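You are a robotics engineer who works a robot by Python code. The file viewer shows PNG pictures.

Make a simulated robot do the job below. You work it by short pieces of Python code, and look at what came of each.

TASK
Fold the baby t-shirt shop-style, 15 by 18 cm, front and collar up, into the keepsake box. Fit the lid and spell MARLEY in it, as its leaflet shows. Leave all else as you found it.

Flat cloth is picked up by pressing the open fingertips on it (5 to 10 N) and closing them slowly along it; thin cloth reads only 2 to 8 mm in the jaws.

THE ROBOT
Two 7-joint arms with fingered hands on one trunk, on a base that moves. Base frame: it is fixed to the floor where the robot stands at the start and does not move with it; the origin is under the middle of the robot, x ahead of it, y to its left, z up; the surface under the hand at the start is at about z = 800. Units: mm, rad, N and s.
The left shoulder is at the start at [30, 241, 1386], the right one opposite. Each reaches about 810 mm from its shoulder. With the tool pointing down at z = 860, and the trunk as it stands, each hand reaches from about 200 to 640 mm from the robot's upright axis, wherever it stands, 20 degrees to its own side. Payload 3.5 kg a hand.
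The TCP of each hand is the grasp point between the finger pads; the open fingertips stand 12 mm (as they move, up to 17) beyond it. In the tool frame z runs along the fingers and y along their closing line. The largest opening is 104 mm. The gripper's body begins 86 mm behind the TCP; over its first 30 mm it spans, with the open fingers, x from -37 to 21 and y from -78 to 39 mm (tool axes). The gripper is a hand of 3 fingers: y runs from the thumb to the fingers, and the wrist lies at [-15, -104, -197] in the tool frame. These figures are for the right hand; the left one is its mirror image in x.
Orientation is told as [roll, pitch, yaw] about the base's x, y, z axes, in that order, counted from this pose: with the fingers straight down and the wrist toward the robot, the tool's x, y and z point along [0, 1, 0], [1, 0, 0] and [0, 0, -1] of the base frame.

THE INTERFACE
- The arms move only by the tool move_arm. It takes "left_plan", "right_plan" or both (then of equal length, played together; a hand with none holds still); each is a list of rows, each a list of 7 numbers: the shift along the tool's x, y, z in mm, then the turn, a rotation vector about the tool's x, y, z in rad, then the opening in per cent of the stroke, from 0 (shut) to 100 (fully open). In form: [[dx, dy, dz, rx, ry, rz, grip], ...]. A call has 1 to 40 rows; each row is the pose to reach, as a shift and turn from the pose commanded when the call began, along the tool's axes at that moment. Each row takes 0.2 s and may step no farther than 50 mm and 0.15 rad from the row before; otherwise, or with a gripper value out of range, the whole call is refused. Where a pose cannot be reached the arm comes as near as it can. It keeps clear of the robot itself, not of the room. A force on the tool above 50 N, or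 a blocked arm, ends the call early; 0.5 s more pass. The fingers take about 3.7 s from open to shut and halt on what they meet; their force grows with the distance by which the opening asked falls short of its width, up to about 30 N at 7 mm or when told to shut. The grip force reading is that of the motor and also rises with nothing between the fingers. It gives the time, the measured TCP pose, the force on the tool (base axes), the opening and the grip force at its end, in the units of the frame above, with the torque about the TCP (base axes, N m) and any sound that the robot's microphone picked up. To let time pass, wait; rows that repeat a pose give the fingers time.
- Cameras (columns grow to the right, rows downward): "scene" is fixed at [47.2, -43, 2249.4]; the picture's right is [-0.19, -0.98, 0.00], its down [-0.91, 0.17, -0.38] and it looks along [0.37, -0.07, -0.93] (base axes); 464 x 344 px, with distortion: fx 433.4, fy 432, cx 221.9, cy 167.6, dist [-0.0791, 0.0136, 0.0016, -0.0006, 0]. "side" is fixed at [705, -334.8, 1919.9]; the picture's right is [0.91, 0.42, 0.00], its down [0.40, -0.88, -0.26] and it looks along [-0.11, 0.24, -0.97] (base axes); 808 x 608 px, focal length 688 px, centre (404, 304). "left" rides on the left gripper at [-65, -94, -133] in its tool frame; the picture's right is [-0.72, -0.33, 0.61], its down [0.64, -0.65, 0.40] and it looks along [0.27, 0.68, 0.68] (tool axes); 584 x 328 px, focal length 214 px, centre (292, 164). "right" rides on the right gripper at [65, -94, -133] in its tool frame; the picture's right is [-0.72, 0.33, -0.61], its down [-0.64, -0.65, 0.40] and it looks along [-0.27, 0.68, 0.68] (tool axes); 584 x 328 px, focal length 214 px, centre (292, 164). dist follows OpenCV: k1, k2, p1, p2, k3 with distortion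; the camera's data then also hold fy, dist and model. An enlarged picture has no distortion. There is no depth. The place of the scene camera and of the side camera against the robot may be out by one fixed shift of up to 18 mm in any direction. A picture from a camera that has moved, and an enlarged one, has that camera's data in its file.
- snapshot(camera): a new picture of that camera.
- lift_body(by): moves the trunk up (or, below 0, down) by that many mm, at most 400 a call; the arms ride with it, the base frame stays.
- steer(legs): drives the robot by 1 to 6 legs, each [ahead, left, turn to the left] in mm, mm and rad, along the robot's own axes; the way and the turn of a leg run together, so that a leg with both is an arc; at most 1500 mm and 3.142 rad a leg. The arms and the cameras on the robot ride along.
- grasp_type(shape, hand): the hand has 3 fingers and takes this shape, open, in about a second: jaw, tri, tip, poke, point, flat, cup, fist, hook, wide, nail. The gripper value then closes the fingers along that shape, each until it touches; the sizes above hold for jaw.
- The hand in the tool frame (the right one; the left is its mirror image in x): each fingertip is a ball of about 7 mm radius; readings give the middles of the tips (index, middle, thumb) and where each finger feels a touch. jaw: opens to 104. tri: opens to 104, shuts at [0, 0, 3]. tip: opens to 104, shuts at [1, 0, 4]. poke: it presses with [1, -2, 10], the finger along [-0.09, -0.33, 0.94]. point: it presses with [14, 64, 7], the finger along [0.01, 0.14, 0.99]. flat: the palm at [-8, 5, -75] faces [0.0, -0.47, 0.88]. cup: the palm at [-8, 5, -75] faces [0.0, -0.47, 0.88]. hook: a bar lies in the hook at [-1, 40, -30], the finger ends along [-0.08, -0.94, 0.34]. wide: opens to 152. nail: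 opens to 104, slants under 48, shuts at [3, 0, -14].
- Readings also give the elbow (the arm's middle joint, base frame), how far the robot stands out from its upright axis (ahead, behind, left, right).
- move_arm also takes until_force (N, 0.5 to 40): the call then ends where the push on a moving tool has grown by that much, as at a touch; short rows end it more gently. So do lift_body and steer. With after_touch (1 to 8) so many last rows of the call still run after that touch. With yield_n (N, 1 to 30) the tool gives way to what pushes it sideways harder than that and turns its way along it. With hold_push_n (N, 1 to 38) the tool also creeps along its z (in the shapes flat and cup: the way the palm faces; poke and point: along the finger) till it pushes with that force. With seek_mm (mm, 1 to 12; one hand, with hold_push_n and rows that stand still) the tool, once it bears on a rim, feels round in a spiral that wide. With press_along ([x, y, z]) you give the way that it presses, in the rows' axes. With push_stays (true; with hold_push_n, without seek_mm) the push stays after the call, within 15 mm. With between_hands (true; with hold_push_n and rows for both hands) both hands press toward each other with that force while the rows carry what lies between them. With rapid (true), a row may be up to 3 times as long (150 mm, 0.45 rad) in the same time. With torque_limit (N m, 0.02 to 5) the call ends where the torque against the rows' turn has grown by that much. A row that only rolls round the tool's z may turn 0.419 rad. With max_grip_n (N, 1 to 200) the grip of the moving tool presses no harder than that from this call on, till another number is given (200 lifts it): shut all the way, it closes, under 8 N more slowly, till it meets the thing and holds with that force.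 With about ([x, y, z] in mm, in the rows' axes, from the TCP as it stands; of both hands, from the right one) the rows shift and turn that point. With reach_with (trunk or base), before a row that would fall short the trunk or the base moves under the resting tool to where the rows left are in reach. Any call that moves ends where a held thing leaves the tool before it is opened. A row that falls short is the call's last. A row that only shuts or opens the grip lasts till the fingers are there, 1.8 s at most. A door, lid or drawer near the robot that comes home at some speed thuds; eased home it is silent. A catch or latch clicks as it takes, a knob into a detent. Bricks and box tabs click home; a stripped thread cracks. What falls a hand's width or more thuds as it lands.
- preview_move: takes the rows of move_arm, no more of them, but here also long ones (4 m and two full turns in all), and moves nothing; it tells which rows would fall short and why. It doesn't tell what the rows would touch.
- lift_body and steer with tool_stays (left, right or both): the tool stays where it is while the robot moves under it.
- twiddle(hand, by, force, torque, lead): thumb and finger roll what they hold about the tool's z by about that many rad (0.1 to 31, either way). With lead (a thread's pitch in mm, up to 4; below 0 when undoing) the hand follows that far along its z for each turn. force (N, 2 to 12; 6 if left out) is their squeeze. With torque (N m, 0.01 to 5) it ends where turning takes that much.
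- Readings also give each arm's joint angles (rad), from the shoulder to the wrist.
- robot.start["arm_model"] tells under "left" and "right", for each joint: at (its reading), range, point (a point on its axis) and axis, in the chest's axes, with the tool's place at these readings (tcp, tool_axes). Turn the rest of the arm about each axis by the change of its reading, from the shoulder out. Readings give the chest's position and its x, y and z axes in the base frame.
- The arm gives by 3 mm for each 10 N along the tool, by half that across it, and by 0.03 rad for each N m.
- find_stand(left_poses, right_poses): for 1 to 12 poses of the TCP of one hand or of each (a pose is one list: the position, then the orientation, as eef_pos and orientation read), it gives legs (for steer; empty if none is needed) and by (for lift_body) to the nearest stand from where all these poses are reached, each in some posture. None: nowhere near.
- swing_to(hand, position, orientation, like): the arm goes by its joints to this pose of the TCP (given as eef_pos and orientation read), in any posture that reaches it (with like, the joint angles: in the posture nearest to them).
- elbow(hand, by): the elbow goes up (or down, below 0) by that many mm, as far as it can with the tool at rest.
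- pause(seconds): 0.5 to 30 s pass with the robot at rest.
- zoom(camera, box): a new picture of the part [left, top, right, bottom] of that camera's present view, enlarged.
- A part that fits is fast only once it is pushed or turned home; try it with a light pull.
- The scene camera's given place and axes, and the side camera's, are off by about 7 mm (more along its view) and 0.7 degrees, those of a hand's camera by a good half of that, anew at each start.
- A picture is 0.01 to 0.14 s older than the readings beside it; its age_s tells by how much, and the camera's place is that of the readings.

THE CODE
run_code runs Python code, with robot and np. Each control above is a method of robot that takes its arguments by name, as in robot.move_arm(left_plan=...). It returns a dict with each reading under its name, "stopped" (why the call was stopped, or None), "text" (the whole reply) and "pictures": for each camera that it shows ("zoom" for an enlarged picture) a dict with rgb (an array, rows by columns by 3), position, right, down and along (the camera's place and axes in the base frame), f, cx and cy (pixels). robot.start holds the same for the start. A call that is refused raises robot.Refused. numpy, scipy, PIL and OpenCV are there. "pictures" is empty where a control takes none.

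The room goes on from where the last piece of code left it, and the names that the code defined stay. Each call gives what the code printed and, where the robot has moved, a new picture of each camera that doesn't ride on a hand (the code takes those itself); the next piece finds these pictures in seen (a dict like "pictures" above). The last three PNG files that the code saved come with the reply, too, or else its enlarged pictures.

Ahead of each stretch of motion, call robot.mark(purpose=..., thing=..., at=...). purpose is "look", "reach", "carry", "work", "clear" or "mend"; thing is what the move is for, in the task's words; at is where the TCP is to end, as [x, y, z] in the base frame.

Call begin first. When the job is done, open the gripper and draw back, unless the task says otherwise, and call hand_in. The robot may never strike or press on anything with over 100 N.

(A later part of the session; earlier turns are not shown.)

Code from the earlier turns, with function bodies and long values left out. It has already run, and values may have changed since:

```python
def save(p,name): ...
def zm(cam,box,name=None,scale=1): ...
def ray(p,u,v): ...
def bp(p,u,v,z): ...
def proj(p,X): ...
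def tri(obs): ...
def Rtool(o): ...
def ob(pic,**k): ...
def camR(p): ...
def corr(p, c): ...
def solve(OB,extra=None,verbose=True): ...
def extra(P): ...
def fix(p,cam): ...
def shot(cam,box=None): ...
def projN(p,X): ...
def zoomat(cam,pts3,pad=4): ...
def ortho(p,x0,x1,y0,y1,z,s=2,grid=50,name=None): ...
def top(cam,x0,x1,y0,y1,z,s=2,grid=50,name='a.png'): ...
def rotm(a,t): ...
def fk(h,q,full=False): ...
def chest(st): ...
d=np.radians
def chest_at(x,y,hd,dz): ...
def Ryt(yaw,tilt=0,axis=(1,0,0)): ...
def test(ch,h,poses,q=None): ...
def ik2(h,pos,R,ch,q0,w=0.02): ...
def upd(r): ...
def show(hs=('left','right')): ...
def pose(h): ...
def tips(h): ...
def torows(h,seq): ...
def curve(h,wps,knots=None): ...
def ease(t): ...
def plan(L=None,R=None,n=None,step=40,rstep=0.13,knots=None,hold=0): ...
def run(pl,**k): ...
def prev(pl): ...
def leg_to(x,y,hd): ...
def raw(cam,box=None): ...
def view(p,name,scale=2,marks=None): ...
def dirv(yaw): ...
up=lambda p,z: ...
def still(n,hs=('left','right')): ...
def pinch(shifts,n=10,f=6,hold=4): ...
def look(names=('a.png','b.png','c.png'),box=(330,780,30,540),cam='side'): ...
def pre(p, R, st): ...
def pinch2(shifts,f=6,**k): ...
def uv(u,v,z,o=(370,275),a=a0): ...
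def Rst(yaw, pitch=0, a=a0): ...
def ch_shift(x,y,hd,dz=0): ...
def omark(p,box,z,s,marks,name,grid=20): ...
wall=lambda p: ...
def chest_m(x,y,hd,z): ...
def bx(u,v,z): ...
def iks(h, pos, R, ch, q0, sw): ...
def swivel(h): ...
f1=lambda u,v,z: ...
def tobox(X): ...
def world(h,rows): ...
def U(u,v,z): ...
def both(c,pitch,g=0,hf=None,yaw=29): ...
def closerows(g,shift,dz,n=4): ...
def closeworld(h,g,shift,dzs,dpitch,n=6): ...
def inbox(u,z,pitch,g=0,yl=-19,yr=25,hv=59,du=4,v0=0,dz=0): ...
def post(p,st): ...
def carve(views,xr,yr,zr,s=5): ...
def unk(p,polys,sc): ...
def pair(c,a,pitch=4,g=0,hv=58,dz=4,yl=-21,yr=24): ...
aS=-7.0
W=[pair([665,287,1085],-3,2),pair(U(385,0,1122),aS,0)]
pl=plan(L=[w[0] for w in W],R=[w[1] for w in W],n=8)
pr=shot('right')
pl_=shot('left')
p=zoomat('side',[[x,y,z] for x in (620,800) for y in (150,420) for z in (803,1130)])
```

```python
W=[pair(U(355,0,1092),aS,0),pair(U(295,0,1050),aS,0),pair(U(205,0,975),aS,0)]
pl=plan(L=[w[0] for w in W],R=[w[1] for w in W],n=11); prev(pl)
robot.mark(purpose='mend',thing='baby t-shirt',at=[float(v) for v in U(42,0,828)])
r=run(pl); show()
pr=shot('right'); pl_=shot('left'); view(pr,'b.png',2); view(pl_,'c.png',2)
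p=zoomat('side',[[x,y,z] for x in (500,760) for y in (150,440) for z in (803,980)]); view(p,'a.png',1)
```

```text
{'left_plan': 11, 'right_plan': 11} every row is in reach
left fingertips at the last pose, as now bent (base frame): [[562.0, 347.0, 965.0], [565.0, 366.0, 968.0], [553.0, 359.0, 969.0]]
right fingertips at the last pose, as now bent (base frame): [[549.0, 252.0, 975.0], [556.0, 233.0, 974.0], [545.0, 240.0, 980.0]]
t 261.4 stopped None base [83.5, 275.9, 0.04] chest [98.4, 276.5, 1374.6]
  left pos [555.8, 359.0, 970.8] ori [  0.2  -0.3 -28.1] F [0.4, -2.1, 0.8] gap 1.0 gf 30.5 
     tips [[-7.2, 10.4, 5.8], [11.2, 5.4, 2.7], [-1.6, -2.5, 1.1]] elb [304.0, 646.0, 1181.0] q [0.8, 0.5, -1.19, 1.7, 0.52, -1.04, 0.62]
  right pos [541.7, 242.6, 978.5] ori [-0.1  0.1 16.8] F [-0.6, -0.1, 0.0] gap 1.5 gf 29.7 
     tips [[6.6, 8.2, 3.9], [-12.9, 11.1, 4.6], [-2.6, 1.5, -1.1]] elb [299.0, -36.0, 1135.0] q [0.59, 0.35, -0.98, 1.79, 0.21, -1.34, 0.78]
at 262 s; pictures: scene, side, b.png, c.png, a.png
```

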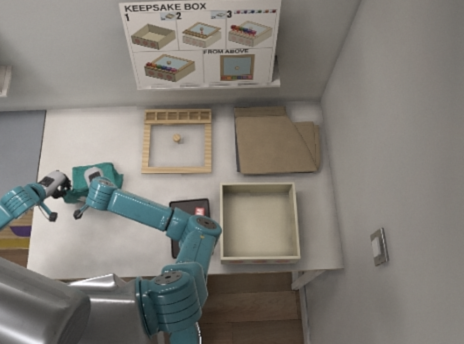

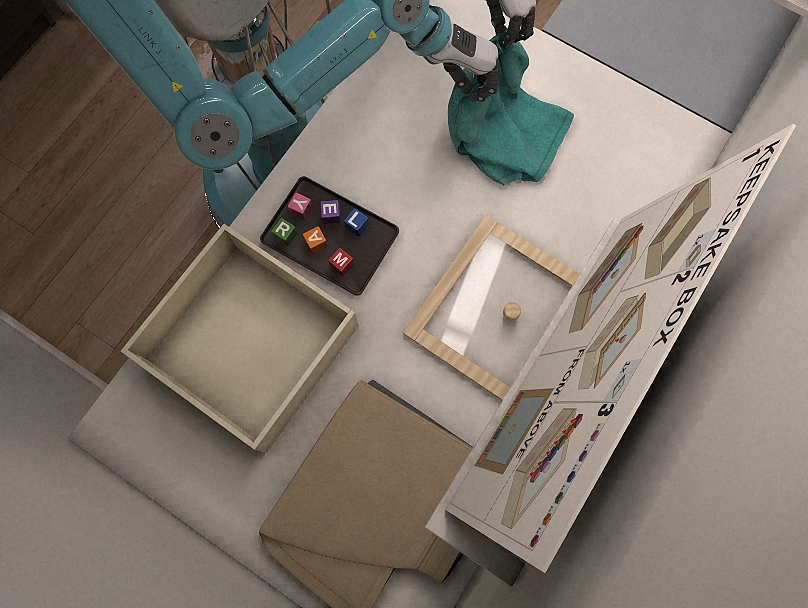

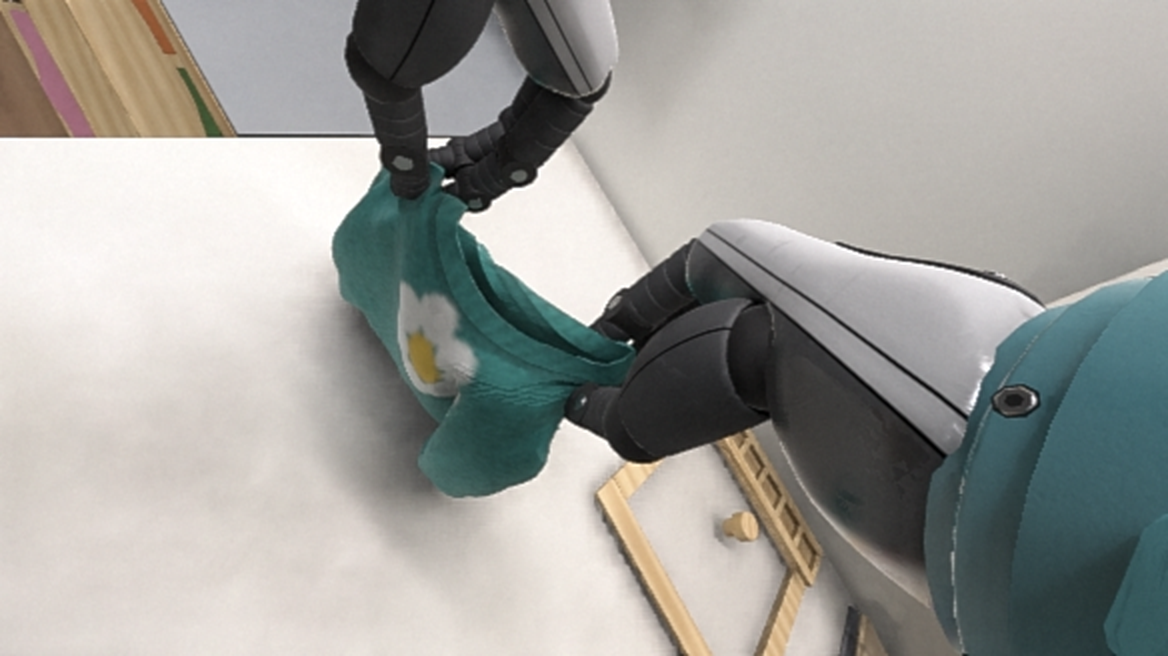

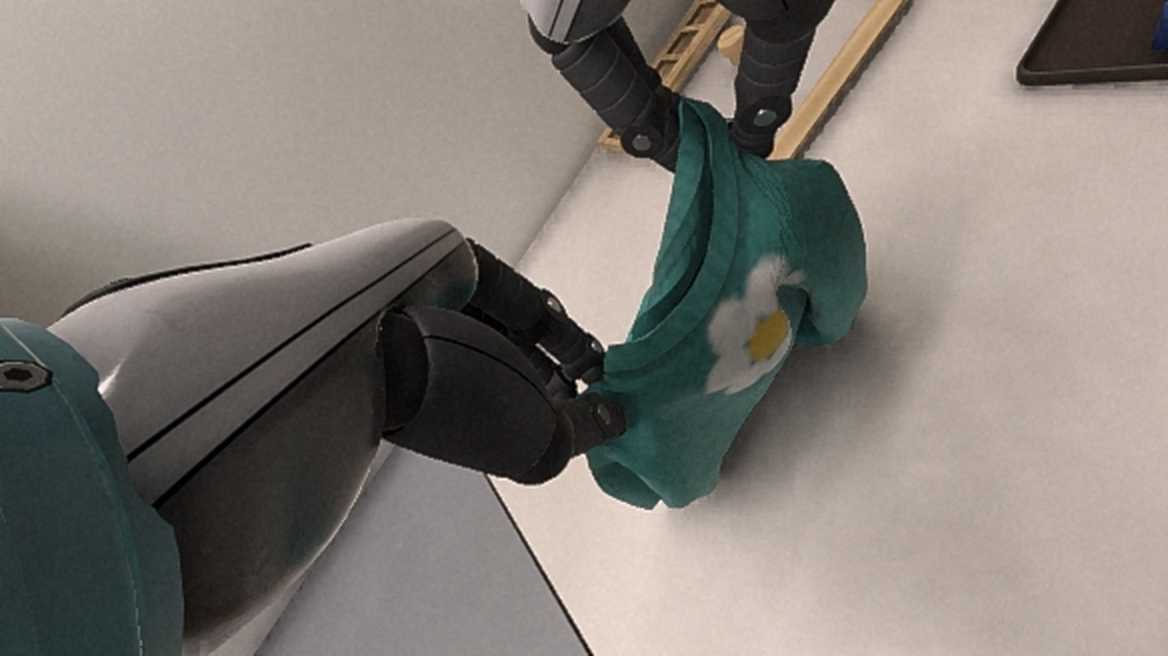

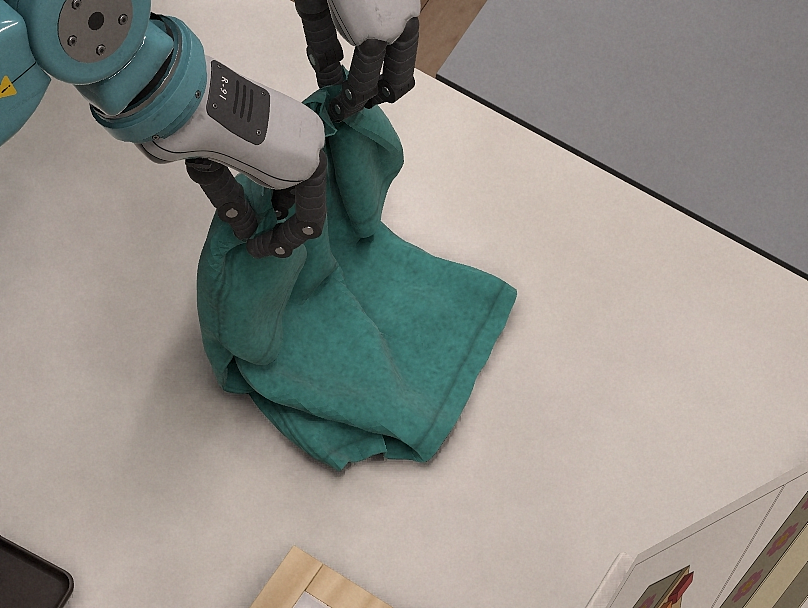

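```python
W=[pair(U(135,0,905),aS,-2),pair(U(80,0,852),aS,-4,dz=2),pair(U(45,0,828),aS,-5,dz=0)]
pl=plan(L=[w[0] for w in W],R=[w[1] for w in W],n=11); prev(pl)
r=run(pl); show()
top('side',280,760,80,540,806,2,50,'a.png'); top('scene',280,760,80,540,806,2,50,'b.png'); view(shot('left'),'c.png',2)
```

```text
{'left_plan': 11, 'right_plan': 11} every row is in reach
left fingertips at the last pose, as now bent (base frame): [[403.0, 366.0, 824.0], [406.0, 385.0, 827.0], [393.0, 378.0, 827.0]]
right fingertips at the last pose, as now bent (base frame): [[390.0, 272.0, 824.0], [398.0, 253.0, 824.0], [386.0, 260.0, 829.0]]
t 264.5 stopped None base [83.5, 275.9, 0.04] chest [98.7, 276.5, 1373.6]
  left pos [395.7, 377.4, 827.9] ori [  1.9  -4.4 -28. ] F [1.7, -1.3, -0.2] gap 1.0 gf 29.7 
     tips [[-7.2, 10.4, 5.8], [11.2, 5.4, 2.7], [-1.6, -2.5, 1.1]] elb [173.0, 671.0, 1120.0] q [0.27, 0.61, -1.26, 1.79, -0.2, -0.79, 0.97]
  right pos [383.4, 262.6, 827.2] ori [-2.  -5.  16.9] F [0.0, 0.7, -0.3] gap 1.5 gf 29.9 
     tips [[6.6, 8.2, 3.9], [-12.9, 11.1, 4.6], [-2.6, 1.5, -1.1]] elb [176.0, -36.0, 1082.9] q [0.15, 0.34, -1.23, 1.7, -0.46, -1.08, 1.16]
at 264 s; pictures: scene, side, a.png, b.png, c.png
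```

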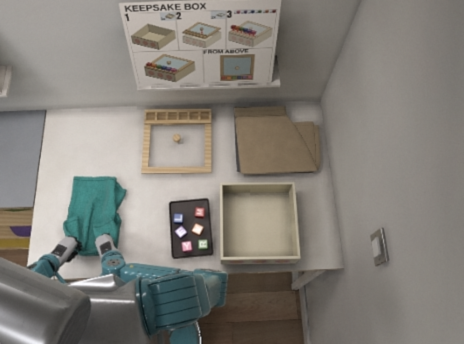

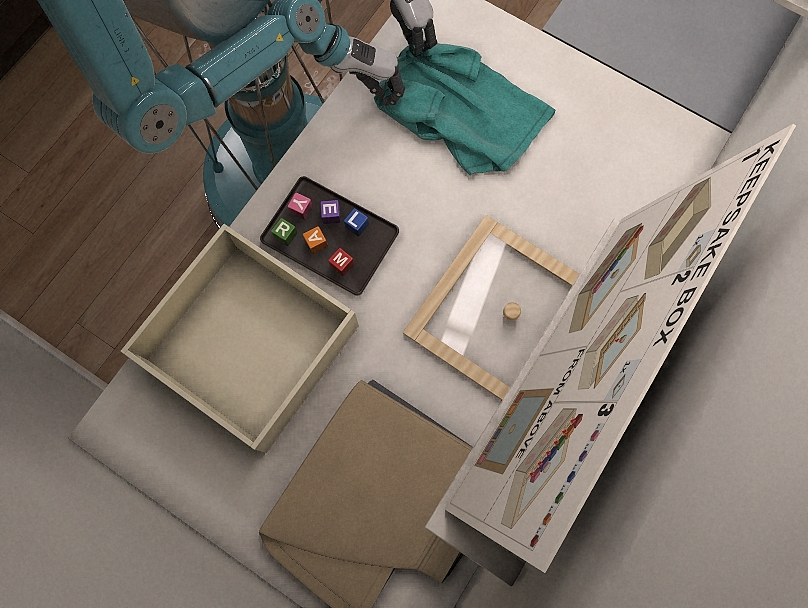

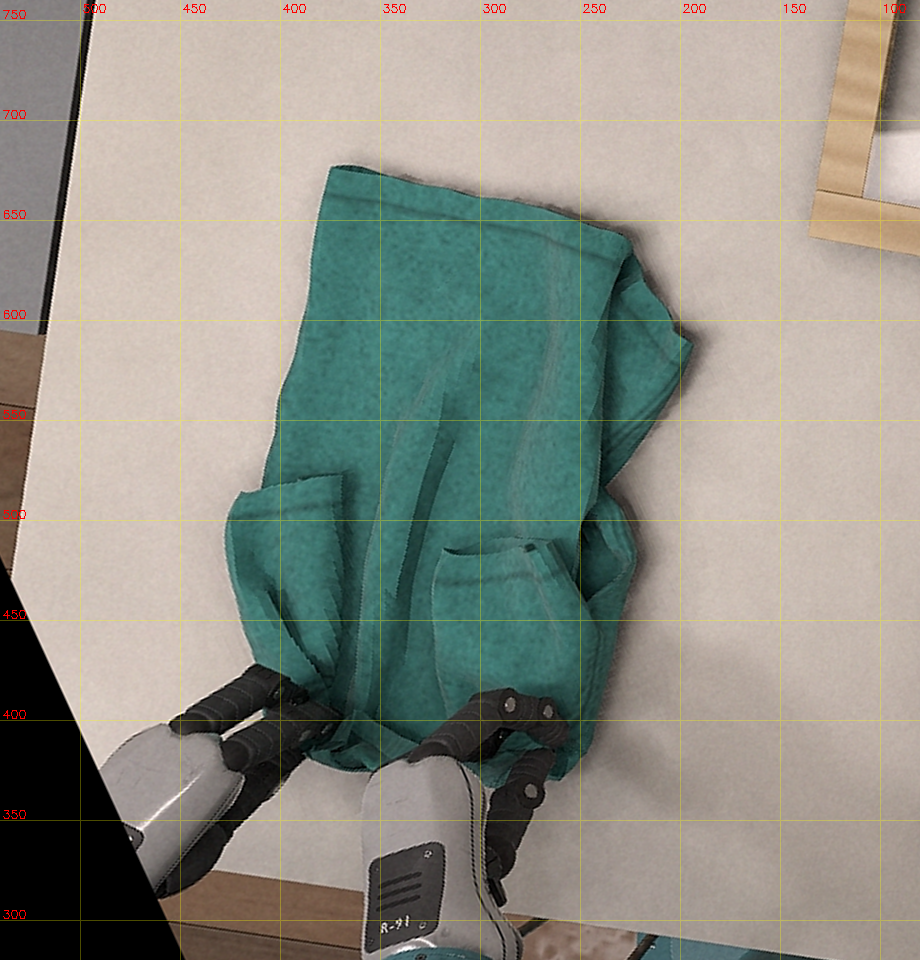

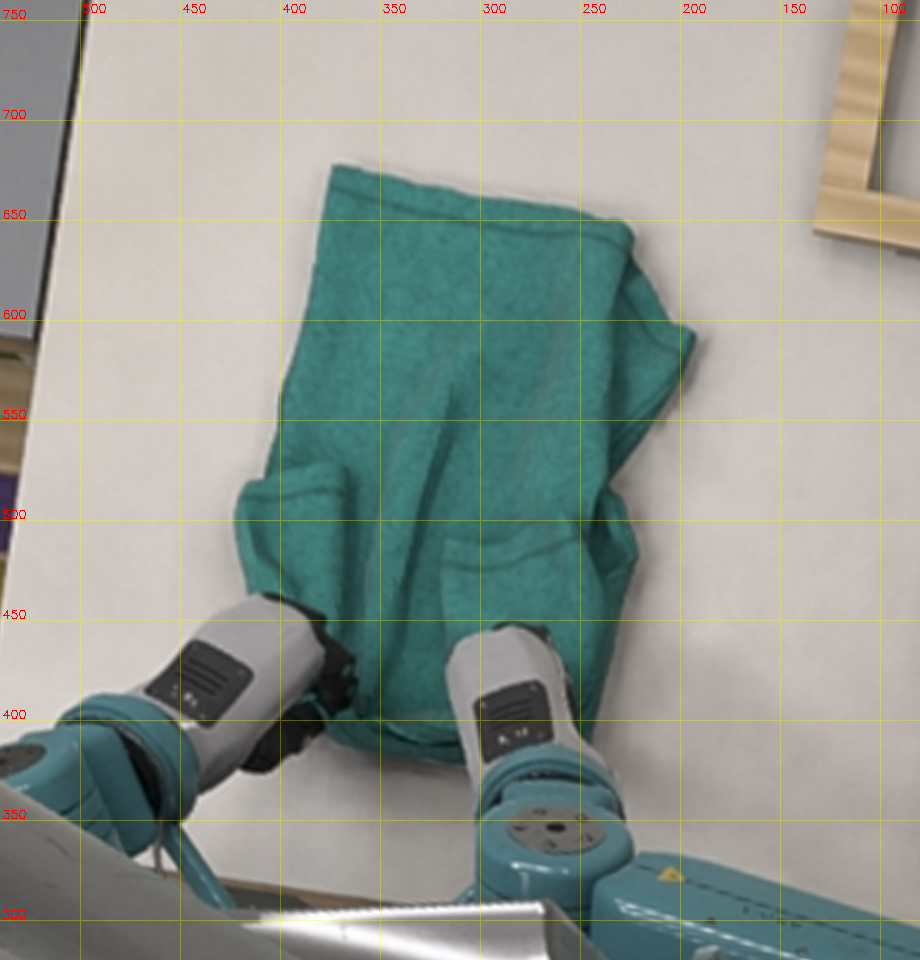

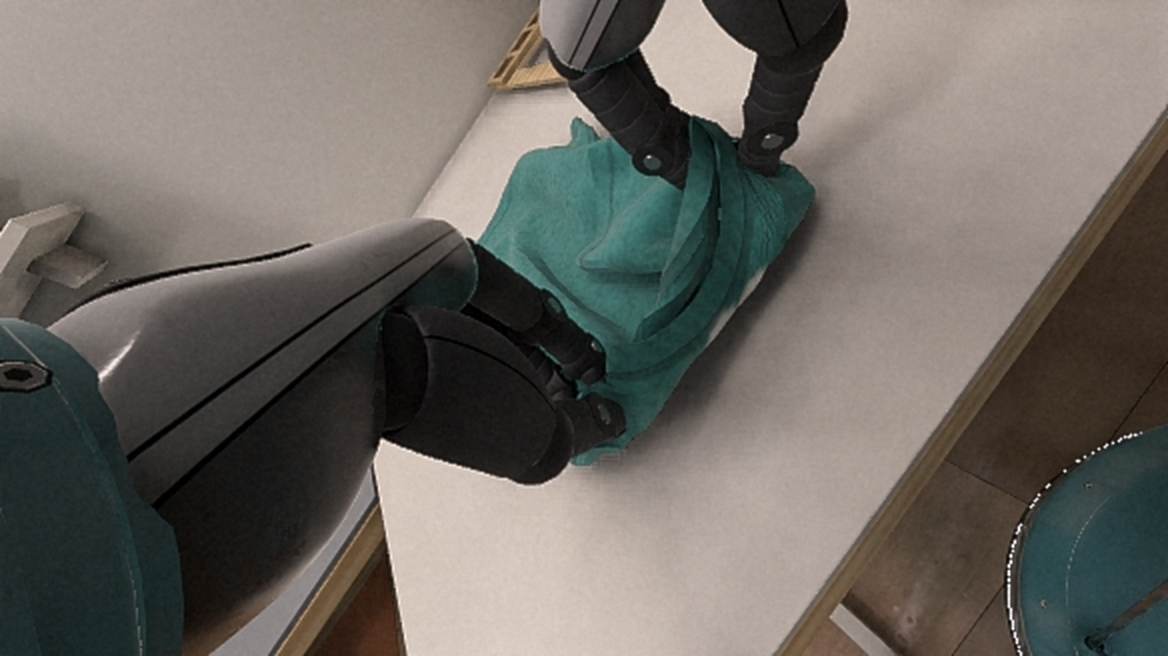

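```python
W=[pair(U(40,0,826),aS,-1,18,dz=0),pair(U(22,0,822),aS,4,22,dz=0,hv=56),pair(U(2,0,822),aS,7,22,dz=0,hv=56),pair(U(4,0,858),aS,7,24,dz=0,hv=58)]
pl=plan(L=[w[0] for w in W],R=[w[1] for w in W],n=11)
for k in pl:
    for r_ in pl[k]:
        if r_[6]<12.5: r_[6]=0
print([round(r_[6],1) for r_ in pl['left_plan']]); prev(pl)
```

```text
[0, 14.2, 18.9, 21.3, 22.0, 22.0, 22.1, 22.5, 23.1, 23.6, 24.0]
{'left_plan': 11, 'right_plan': 11} every row is in reach
left fingertips at the last pose, as now bent (base frame): [[362.0, 371.0, 852.0], [366.0, 390.0, 855.0], [353.0, 383.0, 858.0]]
right fingertips at the last pose, as now bent (base frame): [[348.0, 276.0, 854.0], [356.0, 258.0, 852.0], [345.0, 264.0, 859.0]]
at 264 s; pictures: scene, side
```

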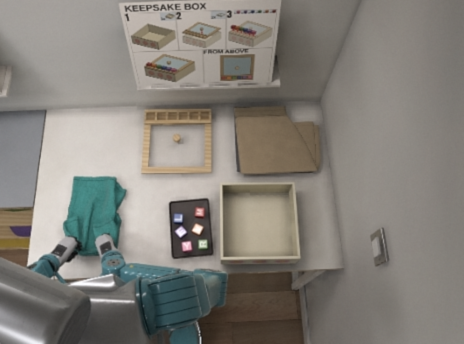

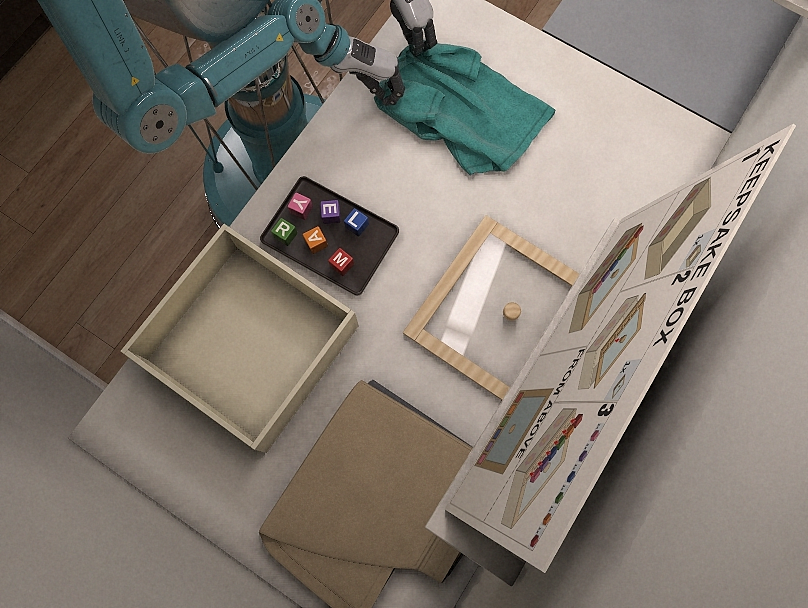

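```python
robot.mark(purpose='mend',thing='baby t-shirt',at=[float(v) for v in U(4,0,858)])
r=run(pl); show()
top('side',280,720,140,480,808,2.6,20,'a.png'); view(shot('right'),'b.png',2); view(shot('left'),'c.png',2)
```

```text
t 267.2 stopped None base [83.5, 275.9, 0.04] chest [98.5, 276.5, 1374.1]
  left pos [356.4, 382.1, 857.7] ori [ -2.4   6.7 -28.4] F [-0.3, -1.7, 0.4] gap 23.8 gf 0.1 
     tips [[-5.6, 19.2, 5.0], [11.1, 20.0, 4.4], [-0.1, -20.2, 2.4]] elb [187.1, 689.0, 1136.0] q [0.34, 0.68, -1.29, 1.97, 0.11, -1.0, 0.86]
  right pos [342.3, 265.9, 858.7] ori [ 2.8  6.4 17.4] F [-0.4, -0.4, 1.0] gap 24.0 gf 0.1 
     tips [[6.0, 19.5, 3.4], [-10.9, 19.7, 4.2], [-0.2, -21.1, 2.4]] elb [180.0, -46.0, 1087.0] q [0.16, 0.37, -1.2, 1.9, -0.17, -1.26, 1.04]
at 267 s; pictures: scene, side, a.png, b.png, c.png
```

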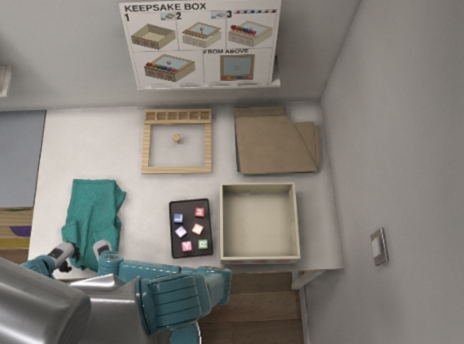

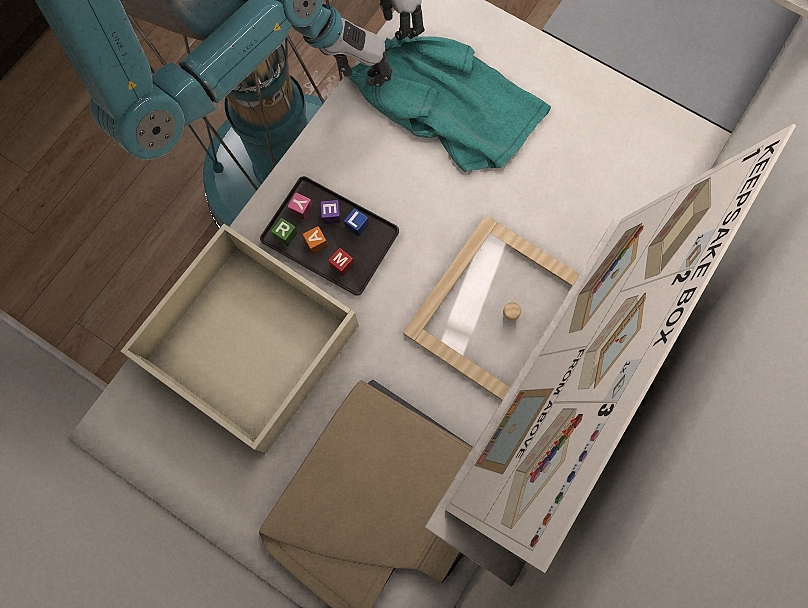

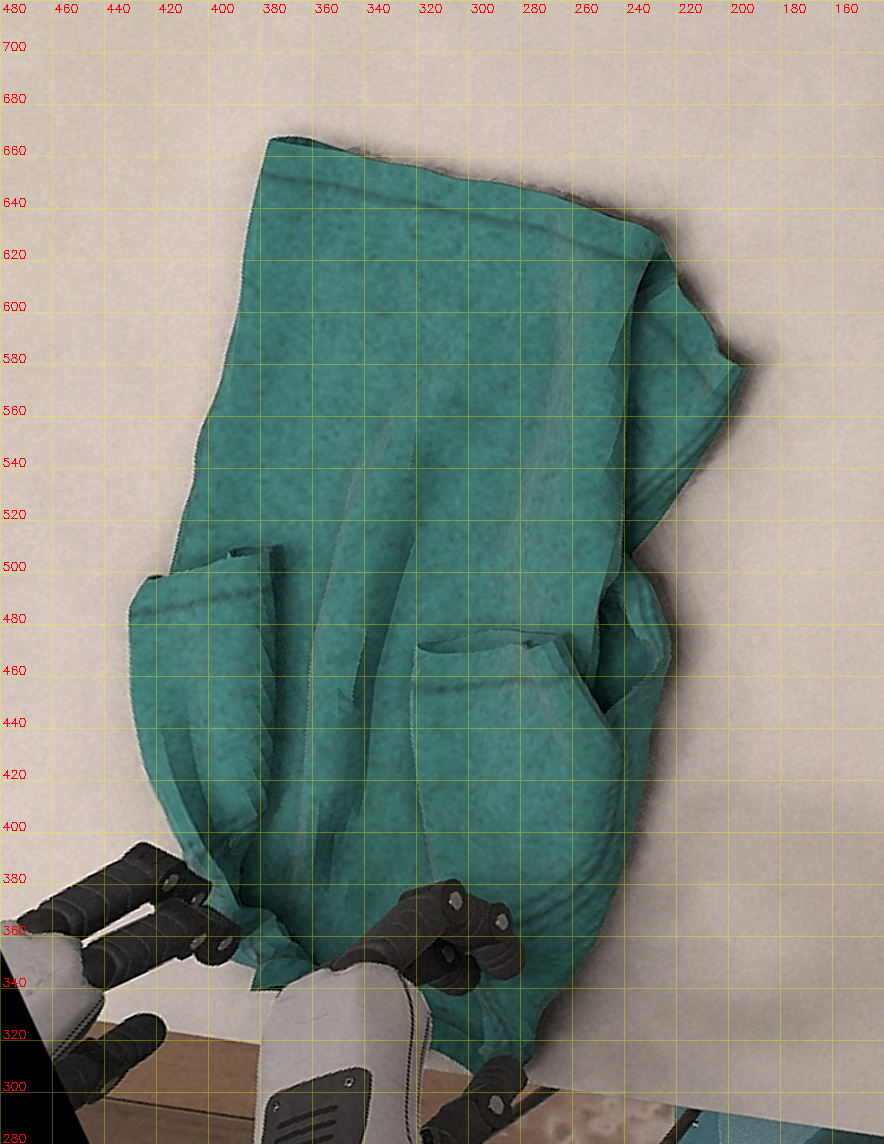

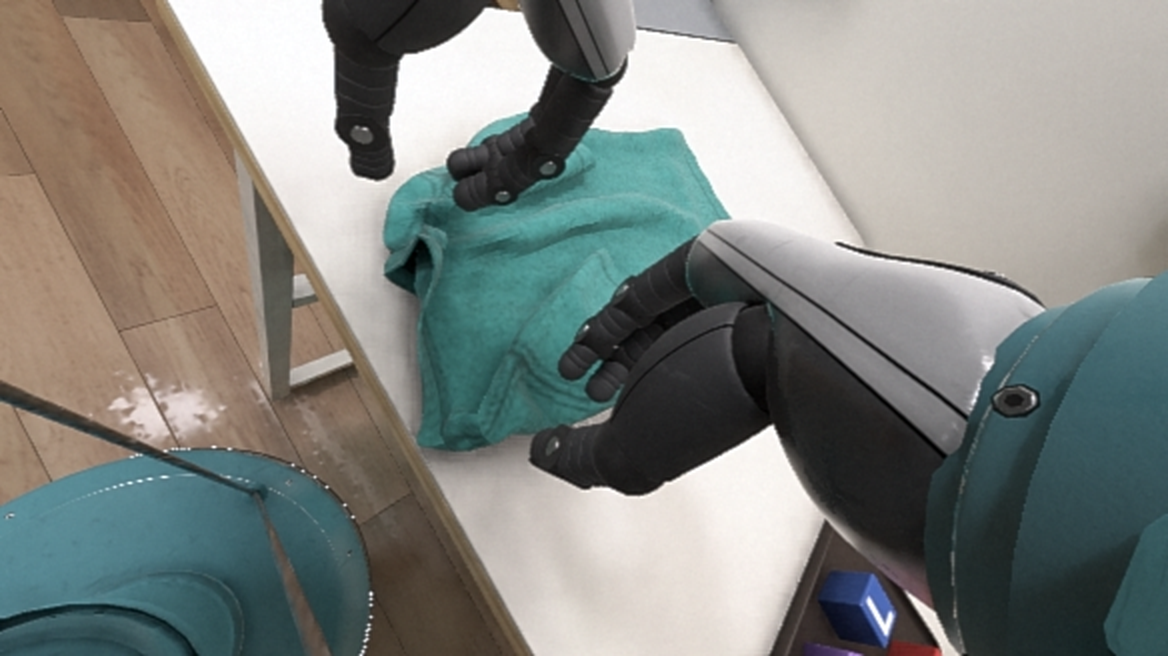

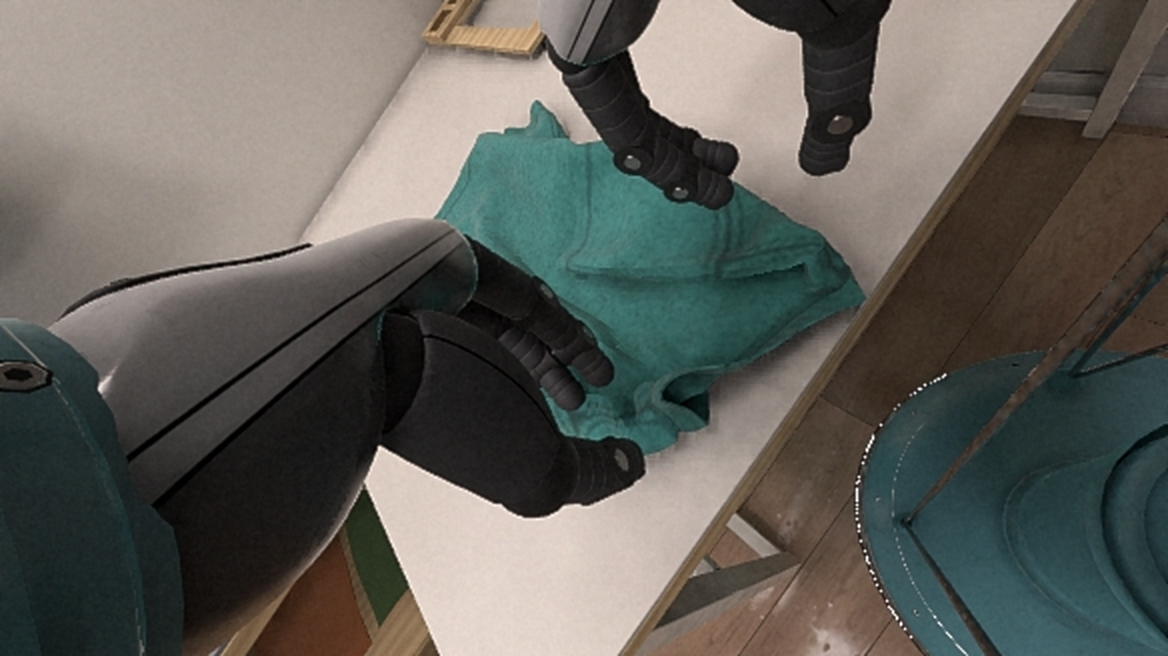

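```python
aS=-7.0; oS=(352,322)
def pr2(u,z,pitch=0,g=0,hv=106,yw=25,v0=0):
    return (U(u,v0+hv,z),Rst(-yw,pitch,aS),g),(U(u,v0-hv,z),Rst(yw,pitch,aS),g)
for st in [(83.5,276,0.04,1374),(83.5,276,0.04,1330)]:
    print(st); ch=chest_m(*st)
    P_=[((np.array([646,358,813.]),Ryt(-22)),(np.array([584,217,813.]),Ryt(-8))),pr2(200,1000),pr2(20,1140),pr2(-5,1120),pr2(170,980),pr2(325,826),pr2(375,822)]
    for i,h in enumerate(('left','right')): test(ch,h,[(w[i][0],w[i][1]) for w in P_])
```

```text
(83.5, 276, 0.04, 1374)
left [646. 358. 813.] err 3 0.01 margin 0.18 q [0.89, -0.11, -1.33, 0.21, 1.12, -0.3, -0.06] elb [ 337.  465. 1185.] wr [ 551.  412. 1012.]
left [ 563.4  402.8 1000. ] err 0 0.00 margin 0.77 q [0.9, 0.64, -1.21, 1.74, 0.73, -0.98, 0.49] elb [ 303.  684. 1214.] wr [ 483.  471. 1197.]
left [ 384.8  424.8 1140. ] err 20 0.10 margin 0.03 q [0.71, 0.78, -0.73, 2.48, 0.94, -1.63, 0.65] elb [ 258.  722. 1209.] wr [ 346.  492. 1342.]
left [ 360.   427.8 1120. ] err 31 0.15 margin 0.03 q [0.57, 0.75, -0.66, 2.48, 0.91, -1.64, 0.57] elb [ 236.  716. 1184.] wr [ 342.  496. 1320.]
left [533.7 406.5 980. ] err 0 0.00 margin 0.69 q [0.55, 0.55, -0.84, 1.83, 0.58, -1.12, 0.28] elb [ 249.  664. 1149.] wr [ 453.  475. 1177.]
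left [687.5 387.6 826. ] err 23 0.06 margin 0.17 q [0.95, -0.05, -1.29, 0.2, 1.58, -0.34, -0.68] elb [ 350.  485. 1196.] wr [ 575.  454. 1033.]
left [737.1 381.5 822. ] err 59 0.14 margin 0.16 q [0.97, -0.06, -1.28, 0.2, 1.51, -0.28, -0.61] elb [ 353.  482. 1201.] wr [ 581.  448. 1041.]
right [584. 217. 813.] err 0 0.00 margin 0.39 q [0.44, -0.01, -0.71, 1.0, -0.3, -0.92, 1.04] elb [ 264.   64. 1105.] wr [ 478.  217. 1010.]
right [ 537.6  192.4 1000. ] err 0 0.00 margin 0.58 q [0.34, 0.26, -0.56, 1.93, 0.17, -1.43, 0.38] elb [ 240.  -20. 1099.] wr [ 443.  146. 1197.]
right [ 358.9  214.4 1140. ] err 25 0.13 margin 0.03 q [1.64, 0.41, -1.72, 2.48, 0.97, -1.65, 1.81] elb [ 417.  -47. 1377.] wr [ 299.  205. 1345.]
right [ 334.1  217.4 1120. ] err 31 0.15 margin 0.03 q [1.69, 0.27, -1.86, 2.48, 0.96, -1.64, 1.99] elb [ 426.   -4. 1389.] wr [ 275.  222. 1322.]
right [507.8 196.1 980. ] err 0 0.00 margin 0.50 q [1.43, 0.57, -2.07, 1.99, 0.42, -1.03, 1.64] elb [ 391.  -95. 1312.] wr [ 413.  149. 1177.]
right [661.7 177.2 826. ] err 0 0.00 margin 0.47 q [1.08, 0.12, -2.1, 0.6, 1.0, -0.26, 0.95] elb [ 381.   37. 1210.] wr [ 567.  131. 1023.]
right [711.3 171.1 822. ] err 23 0.05 margin 0.17 q [0.99, -0.02, -1.8, 0.2, 1.56, -0.23, 0.07] elb [ 366.   81. 1194.] wr [ 587.  122. 1028.]
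(83.5, 276, 0.04, 1330)
left [646. 358. 813.] err 0 0.00 margin 0.51 q [0.78, 0.11, -0.99, 0.84, 0.49, -0.65, 0.29] elb [ 325.  536. 1111.] wr [ 555.  411. 1010.]
left [ 563.4  402.8 1000. ] err 0 0.00 margin 0.65 q [0.78, 0.58, -0.91, 1.86, 0.71, -1.22, 0.36] elb [ 297.  673. 1142.] wr [ 483.  471. 1197.]
left [ 384.8  424.8 1140. ] err 24 0.13 margin 0.03 q [1.05, 0.83, -0.84, 2.48, 1.17, -1.64, 0.79] elb [ 301.  733. 1224.] wr [ 356.  489. 1349.]
left [ 360.   427.8 1120. ] err 36 0.20 margin 0.03 q [0.94, 0.82, -0.8, 2.48, 1.16, -1.65, 0.75] elb [ 290.  732. 1204.] wr [ 357.  491. 1330.]
left [533.7 406.5 980. ] err 0 0.00 margin 0.56 q [0.79, 0.69, -1.05, 1.95, 0.67, -1.14, 0.49] elb [ 285.  697. 1153.] wr [ 453.  475. 1177.]
left [687.5 387.6 826. ] err 0 0.00 margin 0.28 q [1.0, -0.01, -1.04, 0.32, 1.22, -0.52, -0.53] elb [ 367.  500. 1161.] wr [ 607.  456. 1023.]
left [737.1 381.5 822. ] err 32 0.09 margin 0.16 q [1.03, -0.07, -0.99, 0.2, 1.23, -0.42, -0.61] elb [ 373.  482. 1173.] wr [ 610.  449. 1028.]
right [584. 217. 813.] err 0 0.00 margin 0.45 q [0.42, 0.05, -0.71, 1.27, -0.26, -1.1, 0.97] elb [ 260.   47. 1053.] wr [ 478.  217. 1010.]
right [ 537.6  192.4 1000. ] err 0 0.00 margin 0.43 q [0.43, 0.27, -0.56, 2.04, 0.21, -1.58, 0.41] elb [ 265.  -23. 1062.] wr [ 443.  146. 1197.]
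right [ 358.9  214.4 1140. ] err 27 0.15 margin 0.03 q [1.81, 0.4, -1.61, 2.48, 1.22, -1.65, 1.81] elb [ 423.  -41. 1380.] wr [ 304.  210. 1352.]
right [ 334.1  217.4 1120. ] err 34 0.19 margin 0.03 q [1.85, 0.25, -1.71, 2.48, 1.22, -1.65, 1.97] elb [ 429.    1. 1389.] wr [ 281.  231. 1331.]
right [507.8 196.1 980. ] err 0 0.00 margin 0.40 q [1.54, 0.61, -2.03, 2.11, 0.51, -1.11, 1.62] elb [ 400. -105. 1293.] wr [ 413.  149. 1177.]
right [661.7 177.2 826. ] err 0 0.00 margin 0.50 q [1.24, 0.28, -2.07, 0.99, 0.71, -0.43, 1.24] elb [ 406.  -11. 1203.] wr [ 567.  131. 1023.]
right [711.3 171.1 822. ] err 0 0.00 margin 0.38 q [1.1, 0.08, -1.73, 0.42, 1.31, -0.37, 0.29] elb [ 392.   52. 1170.] wr [ 617.  124. 1019.]
at 267 s; pictures: none, as the robot has not moved
```

```python
aS=-8.0; oS=(328,326)
tL=np.array([485,394,852.]); tR=np.array([455,290,852.])
pl=plan(L=[(tL,Ryt(-26),30)],R=[(tR,Ryt(20),30)],n=6); prev(pl)
robot.mark(purpose='reach',thing='baby t-shirt',at=[485,394,816])
r=run(pl); show()
pr=shot('right'); pl_=shot('left'); T=list(tips('left'))+list(tips('right'))
omark(pl_,(360,560,220,460),816,3.5,T,'b.png'); omark(pr,(360,560,220,460),816,3.5,T,'c.png')
print(np.round(T))
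print('Lcuff',tri([(seen_,*projN(seen_,[510,372,808])) for seen_ in [shot('side')]]+[(pl_,*projN(pl_,[510,372,815]))]))
```

```text
{'left_plan': 6, 'right_plan': 6} every row is in reach
left fingertips at the last pose, as now bent (base frame): [[500.0, 381.0, 849.0], [508.0, 396.0, 849.0], [467.0, 403.0, 850.0]]
right fingertips at the last pose, as now bent (base frame): [[471.0, 303.0, 848.0], [477.0, 287.0, 847.0], [435.0, 283.0, 849.0]]
t 268.9 stopped None base [83.5, 275.9, 0.04] chest [98.3, 276.5, 1374.7]
  left pos [485.6, 394.7, 853.2] ori [ -0.3  -0.1 -25.9] F [0.0, -1.0, 0.0] gap 29.0 gf 0.0 
     tips [[-5.7, 21.9, 4.3], [10.6, 22.8, 3.2], [1.5, -22.8, 3.4]] elb [237.0, 664.0, 1142.0] q [0.52, 0.58, -1.24, 1.64, 0.23, -0.78, 0.76]
  right pos [454.7, 290.3, 851.9] ori [ 0.   0.4 20. ] F [-0.6, -0.1, 0.3] gap 29.8 gf 0.1 
     tips [[5.7, 22.7, 4.2], [-11.2, 21.3, 4.8], [0.4, -22.4, 3.5]] elb [239.0, -6.0, 1096.0] q [0.37, 0.24, -1.16, 1.58, -0.1, -1.08, 0.94]
[[503. 380. 849.]
 [511. 394. 850.]
 [466. 406. 850.]
 [474. 303. 848.]
 [479. 287. 847.]
 [433. 283. 849.]]
Lcuff (array([511.2, 370.9, 812. ]), [1.376146591157156, 1.3761465911572162])
at 269 s; pictures: scene, side, b.png, c.png
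```

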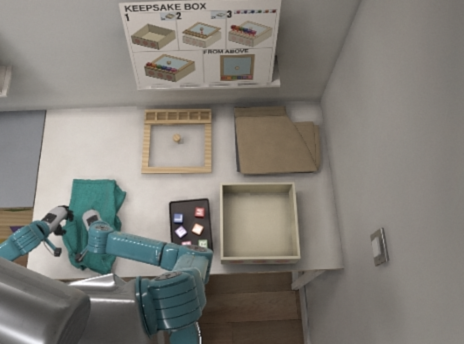

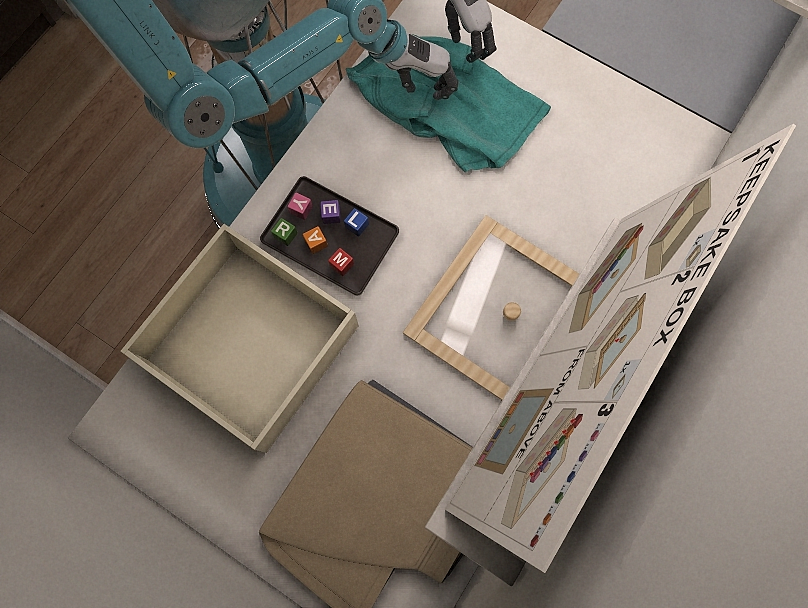

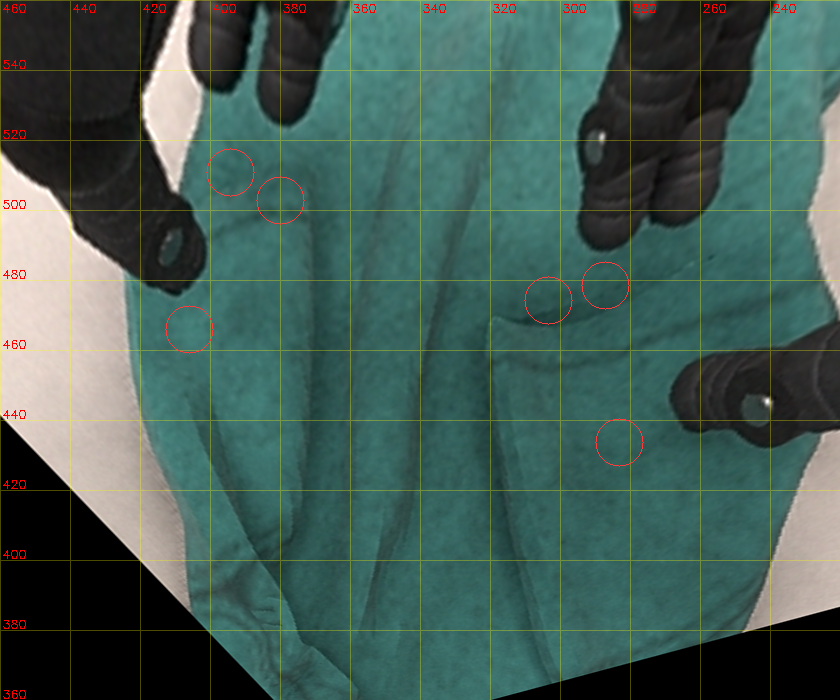

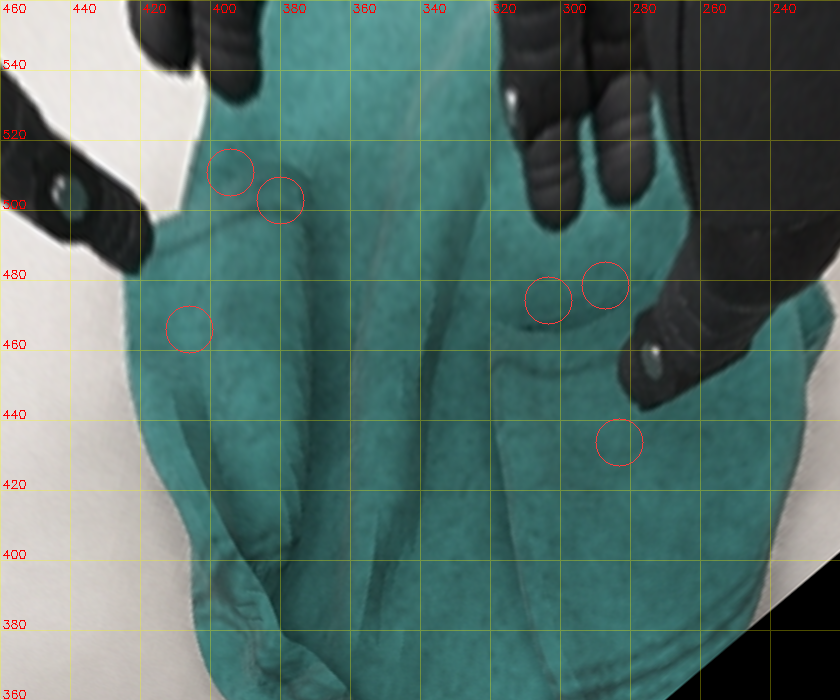

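```python
r=run(plan(L=[(np.array([485,398,823.]),Ryt(-26),30)],R=[(np.array([451,289,824.]),Ryt(20),30)],n=4))
r=run(still(4),hold_push_n=4); show()
r=pinch2({'left':-13,'right':-13},f=4); show()
pL,RL=pose('left'); pR,RR=pose('right')
r=run(plan(L=[(pL+[-6,6,36],Ryt(-26),0)],R=[(pR+[-3,-10,40],Ryt(20),0)],n=4)); show()
view(shot('right'),'b.png',2); view(shot('left'),'c.png',2)
p=zoomat('side',[[x,y,z] for x in (330,600) for y in (190,460) for z in (803,860)]); view(p,'a.png',1)
```

```text
t 271.6 stopped None base [83.5, 275.9, 0.04] chest [98.3, 276.5, 1374.7]
  left pos [484.4, 397.6, 819.8] ori [  0.2  -0.1 -25.9] F [0.3, -1.1, 1.7] gap 29.2 gf 0.1 
     tips [[-5.7, 21.9, 4.3], [10.6, 22.8, 3.2], [1.5, -22.8, 3.4]] elb [232.0, 652.0, 1132.0] q [0.49, 0.53, -1.24, 1.51, 0.18, -0.7, 0.76]
  right pos [451.1, 289.4, 817.7] ori [ 0.2 -0.3 20. ] F [-0.4, -0.7, 1.0] gap 30.0 gf 0.0 
     tips [[5.7, 22.7, 4.2], [-11.2, 21.3, 4.8], [0.4, -22.4, 3.5]] elb [230.0, 1.0, 1091.0] q [0.34, 0.22, -1.17, 1.45, -0.17, -0.96, 0.99]
t 274.2 stopped stopped in row 11 (right hand): the held thing left the tool; the commanded pose is now the measured one base [83.5, 275.9, 0.04] chest [97.7, 276.2, 1374.7]
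  left pos [473.1, 401.8, 816.4] ori [  0.1  -0.4 -26. ] F [0.0, -0.5, 2.8] gap 5.8 gf 29.9 
     tips [[-5.0, 11.2, 2.4], [12.3, 5.4, 1.5], [-3.1, -3.9, 0.2]] elb [223.0, 657.0, 1130.0] q [0.45, 0.55, -1.23, 1.53, 0.15, -0.68, 0.78]
  right pos [438.8, 286.1, 815.3] ori [ 0.4 -0.5 20.1] F [-0.7, -1.3, 7.5] gap 0.0 gf 0.0 
     tips [[7.0, 7.2, 5.5], [-11.1, 4.0, 3.8], [-1.0, 2.9, 0.3]] elb [221.0, -4.0, 1089.0] q [0.3, 0.24, -1.17, 1.48, -0.2, -0.96, 1.0]
t 275.6 stopped None base [83.5, 275.9, 0.04] chest [98.3, 276.5, 1374.6]
  left pos [467.0, 408.3, 851.3] ori [  0.    0.1 -26. ] F [-0.6, -1.5, -0.3] gap 2.0 gf 30.0 
     tips [[-6.8, 11.1, 4.7], [12.0, 4.9, 0.8], [-4.0, -3.2, 1.4]] elb [221.0, 678.0, 1143.0] q [0.47, 0.63, -1.22, 1.7, 0.2, -0.79, 0.77]
  right pos [436.2, 275.7, 852.3] ori [-0.2  0.  20. ] F [-0.1, 0.3, -0.2] gap 0.0 gf 30.0 
     tips [[6.8, 1.4, 4.1], [-11.7, -0.1, 4.3], [-0.8, 8.1, 0.5]] elb [221.0, -22.0, 1092.0] q [0.3, 0.3, -1.14, 1.67, -0.14, -1.09, 0.94]
at 277 s; pictures: scene, side, b.png, c.png, a.png
```

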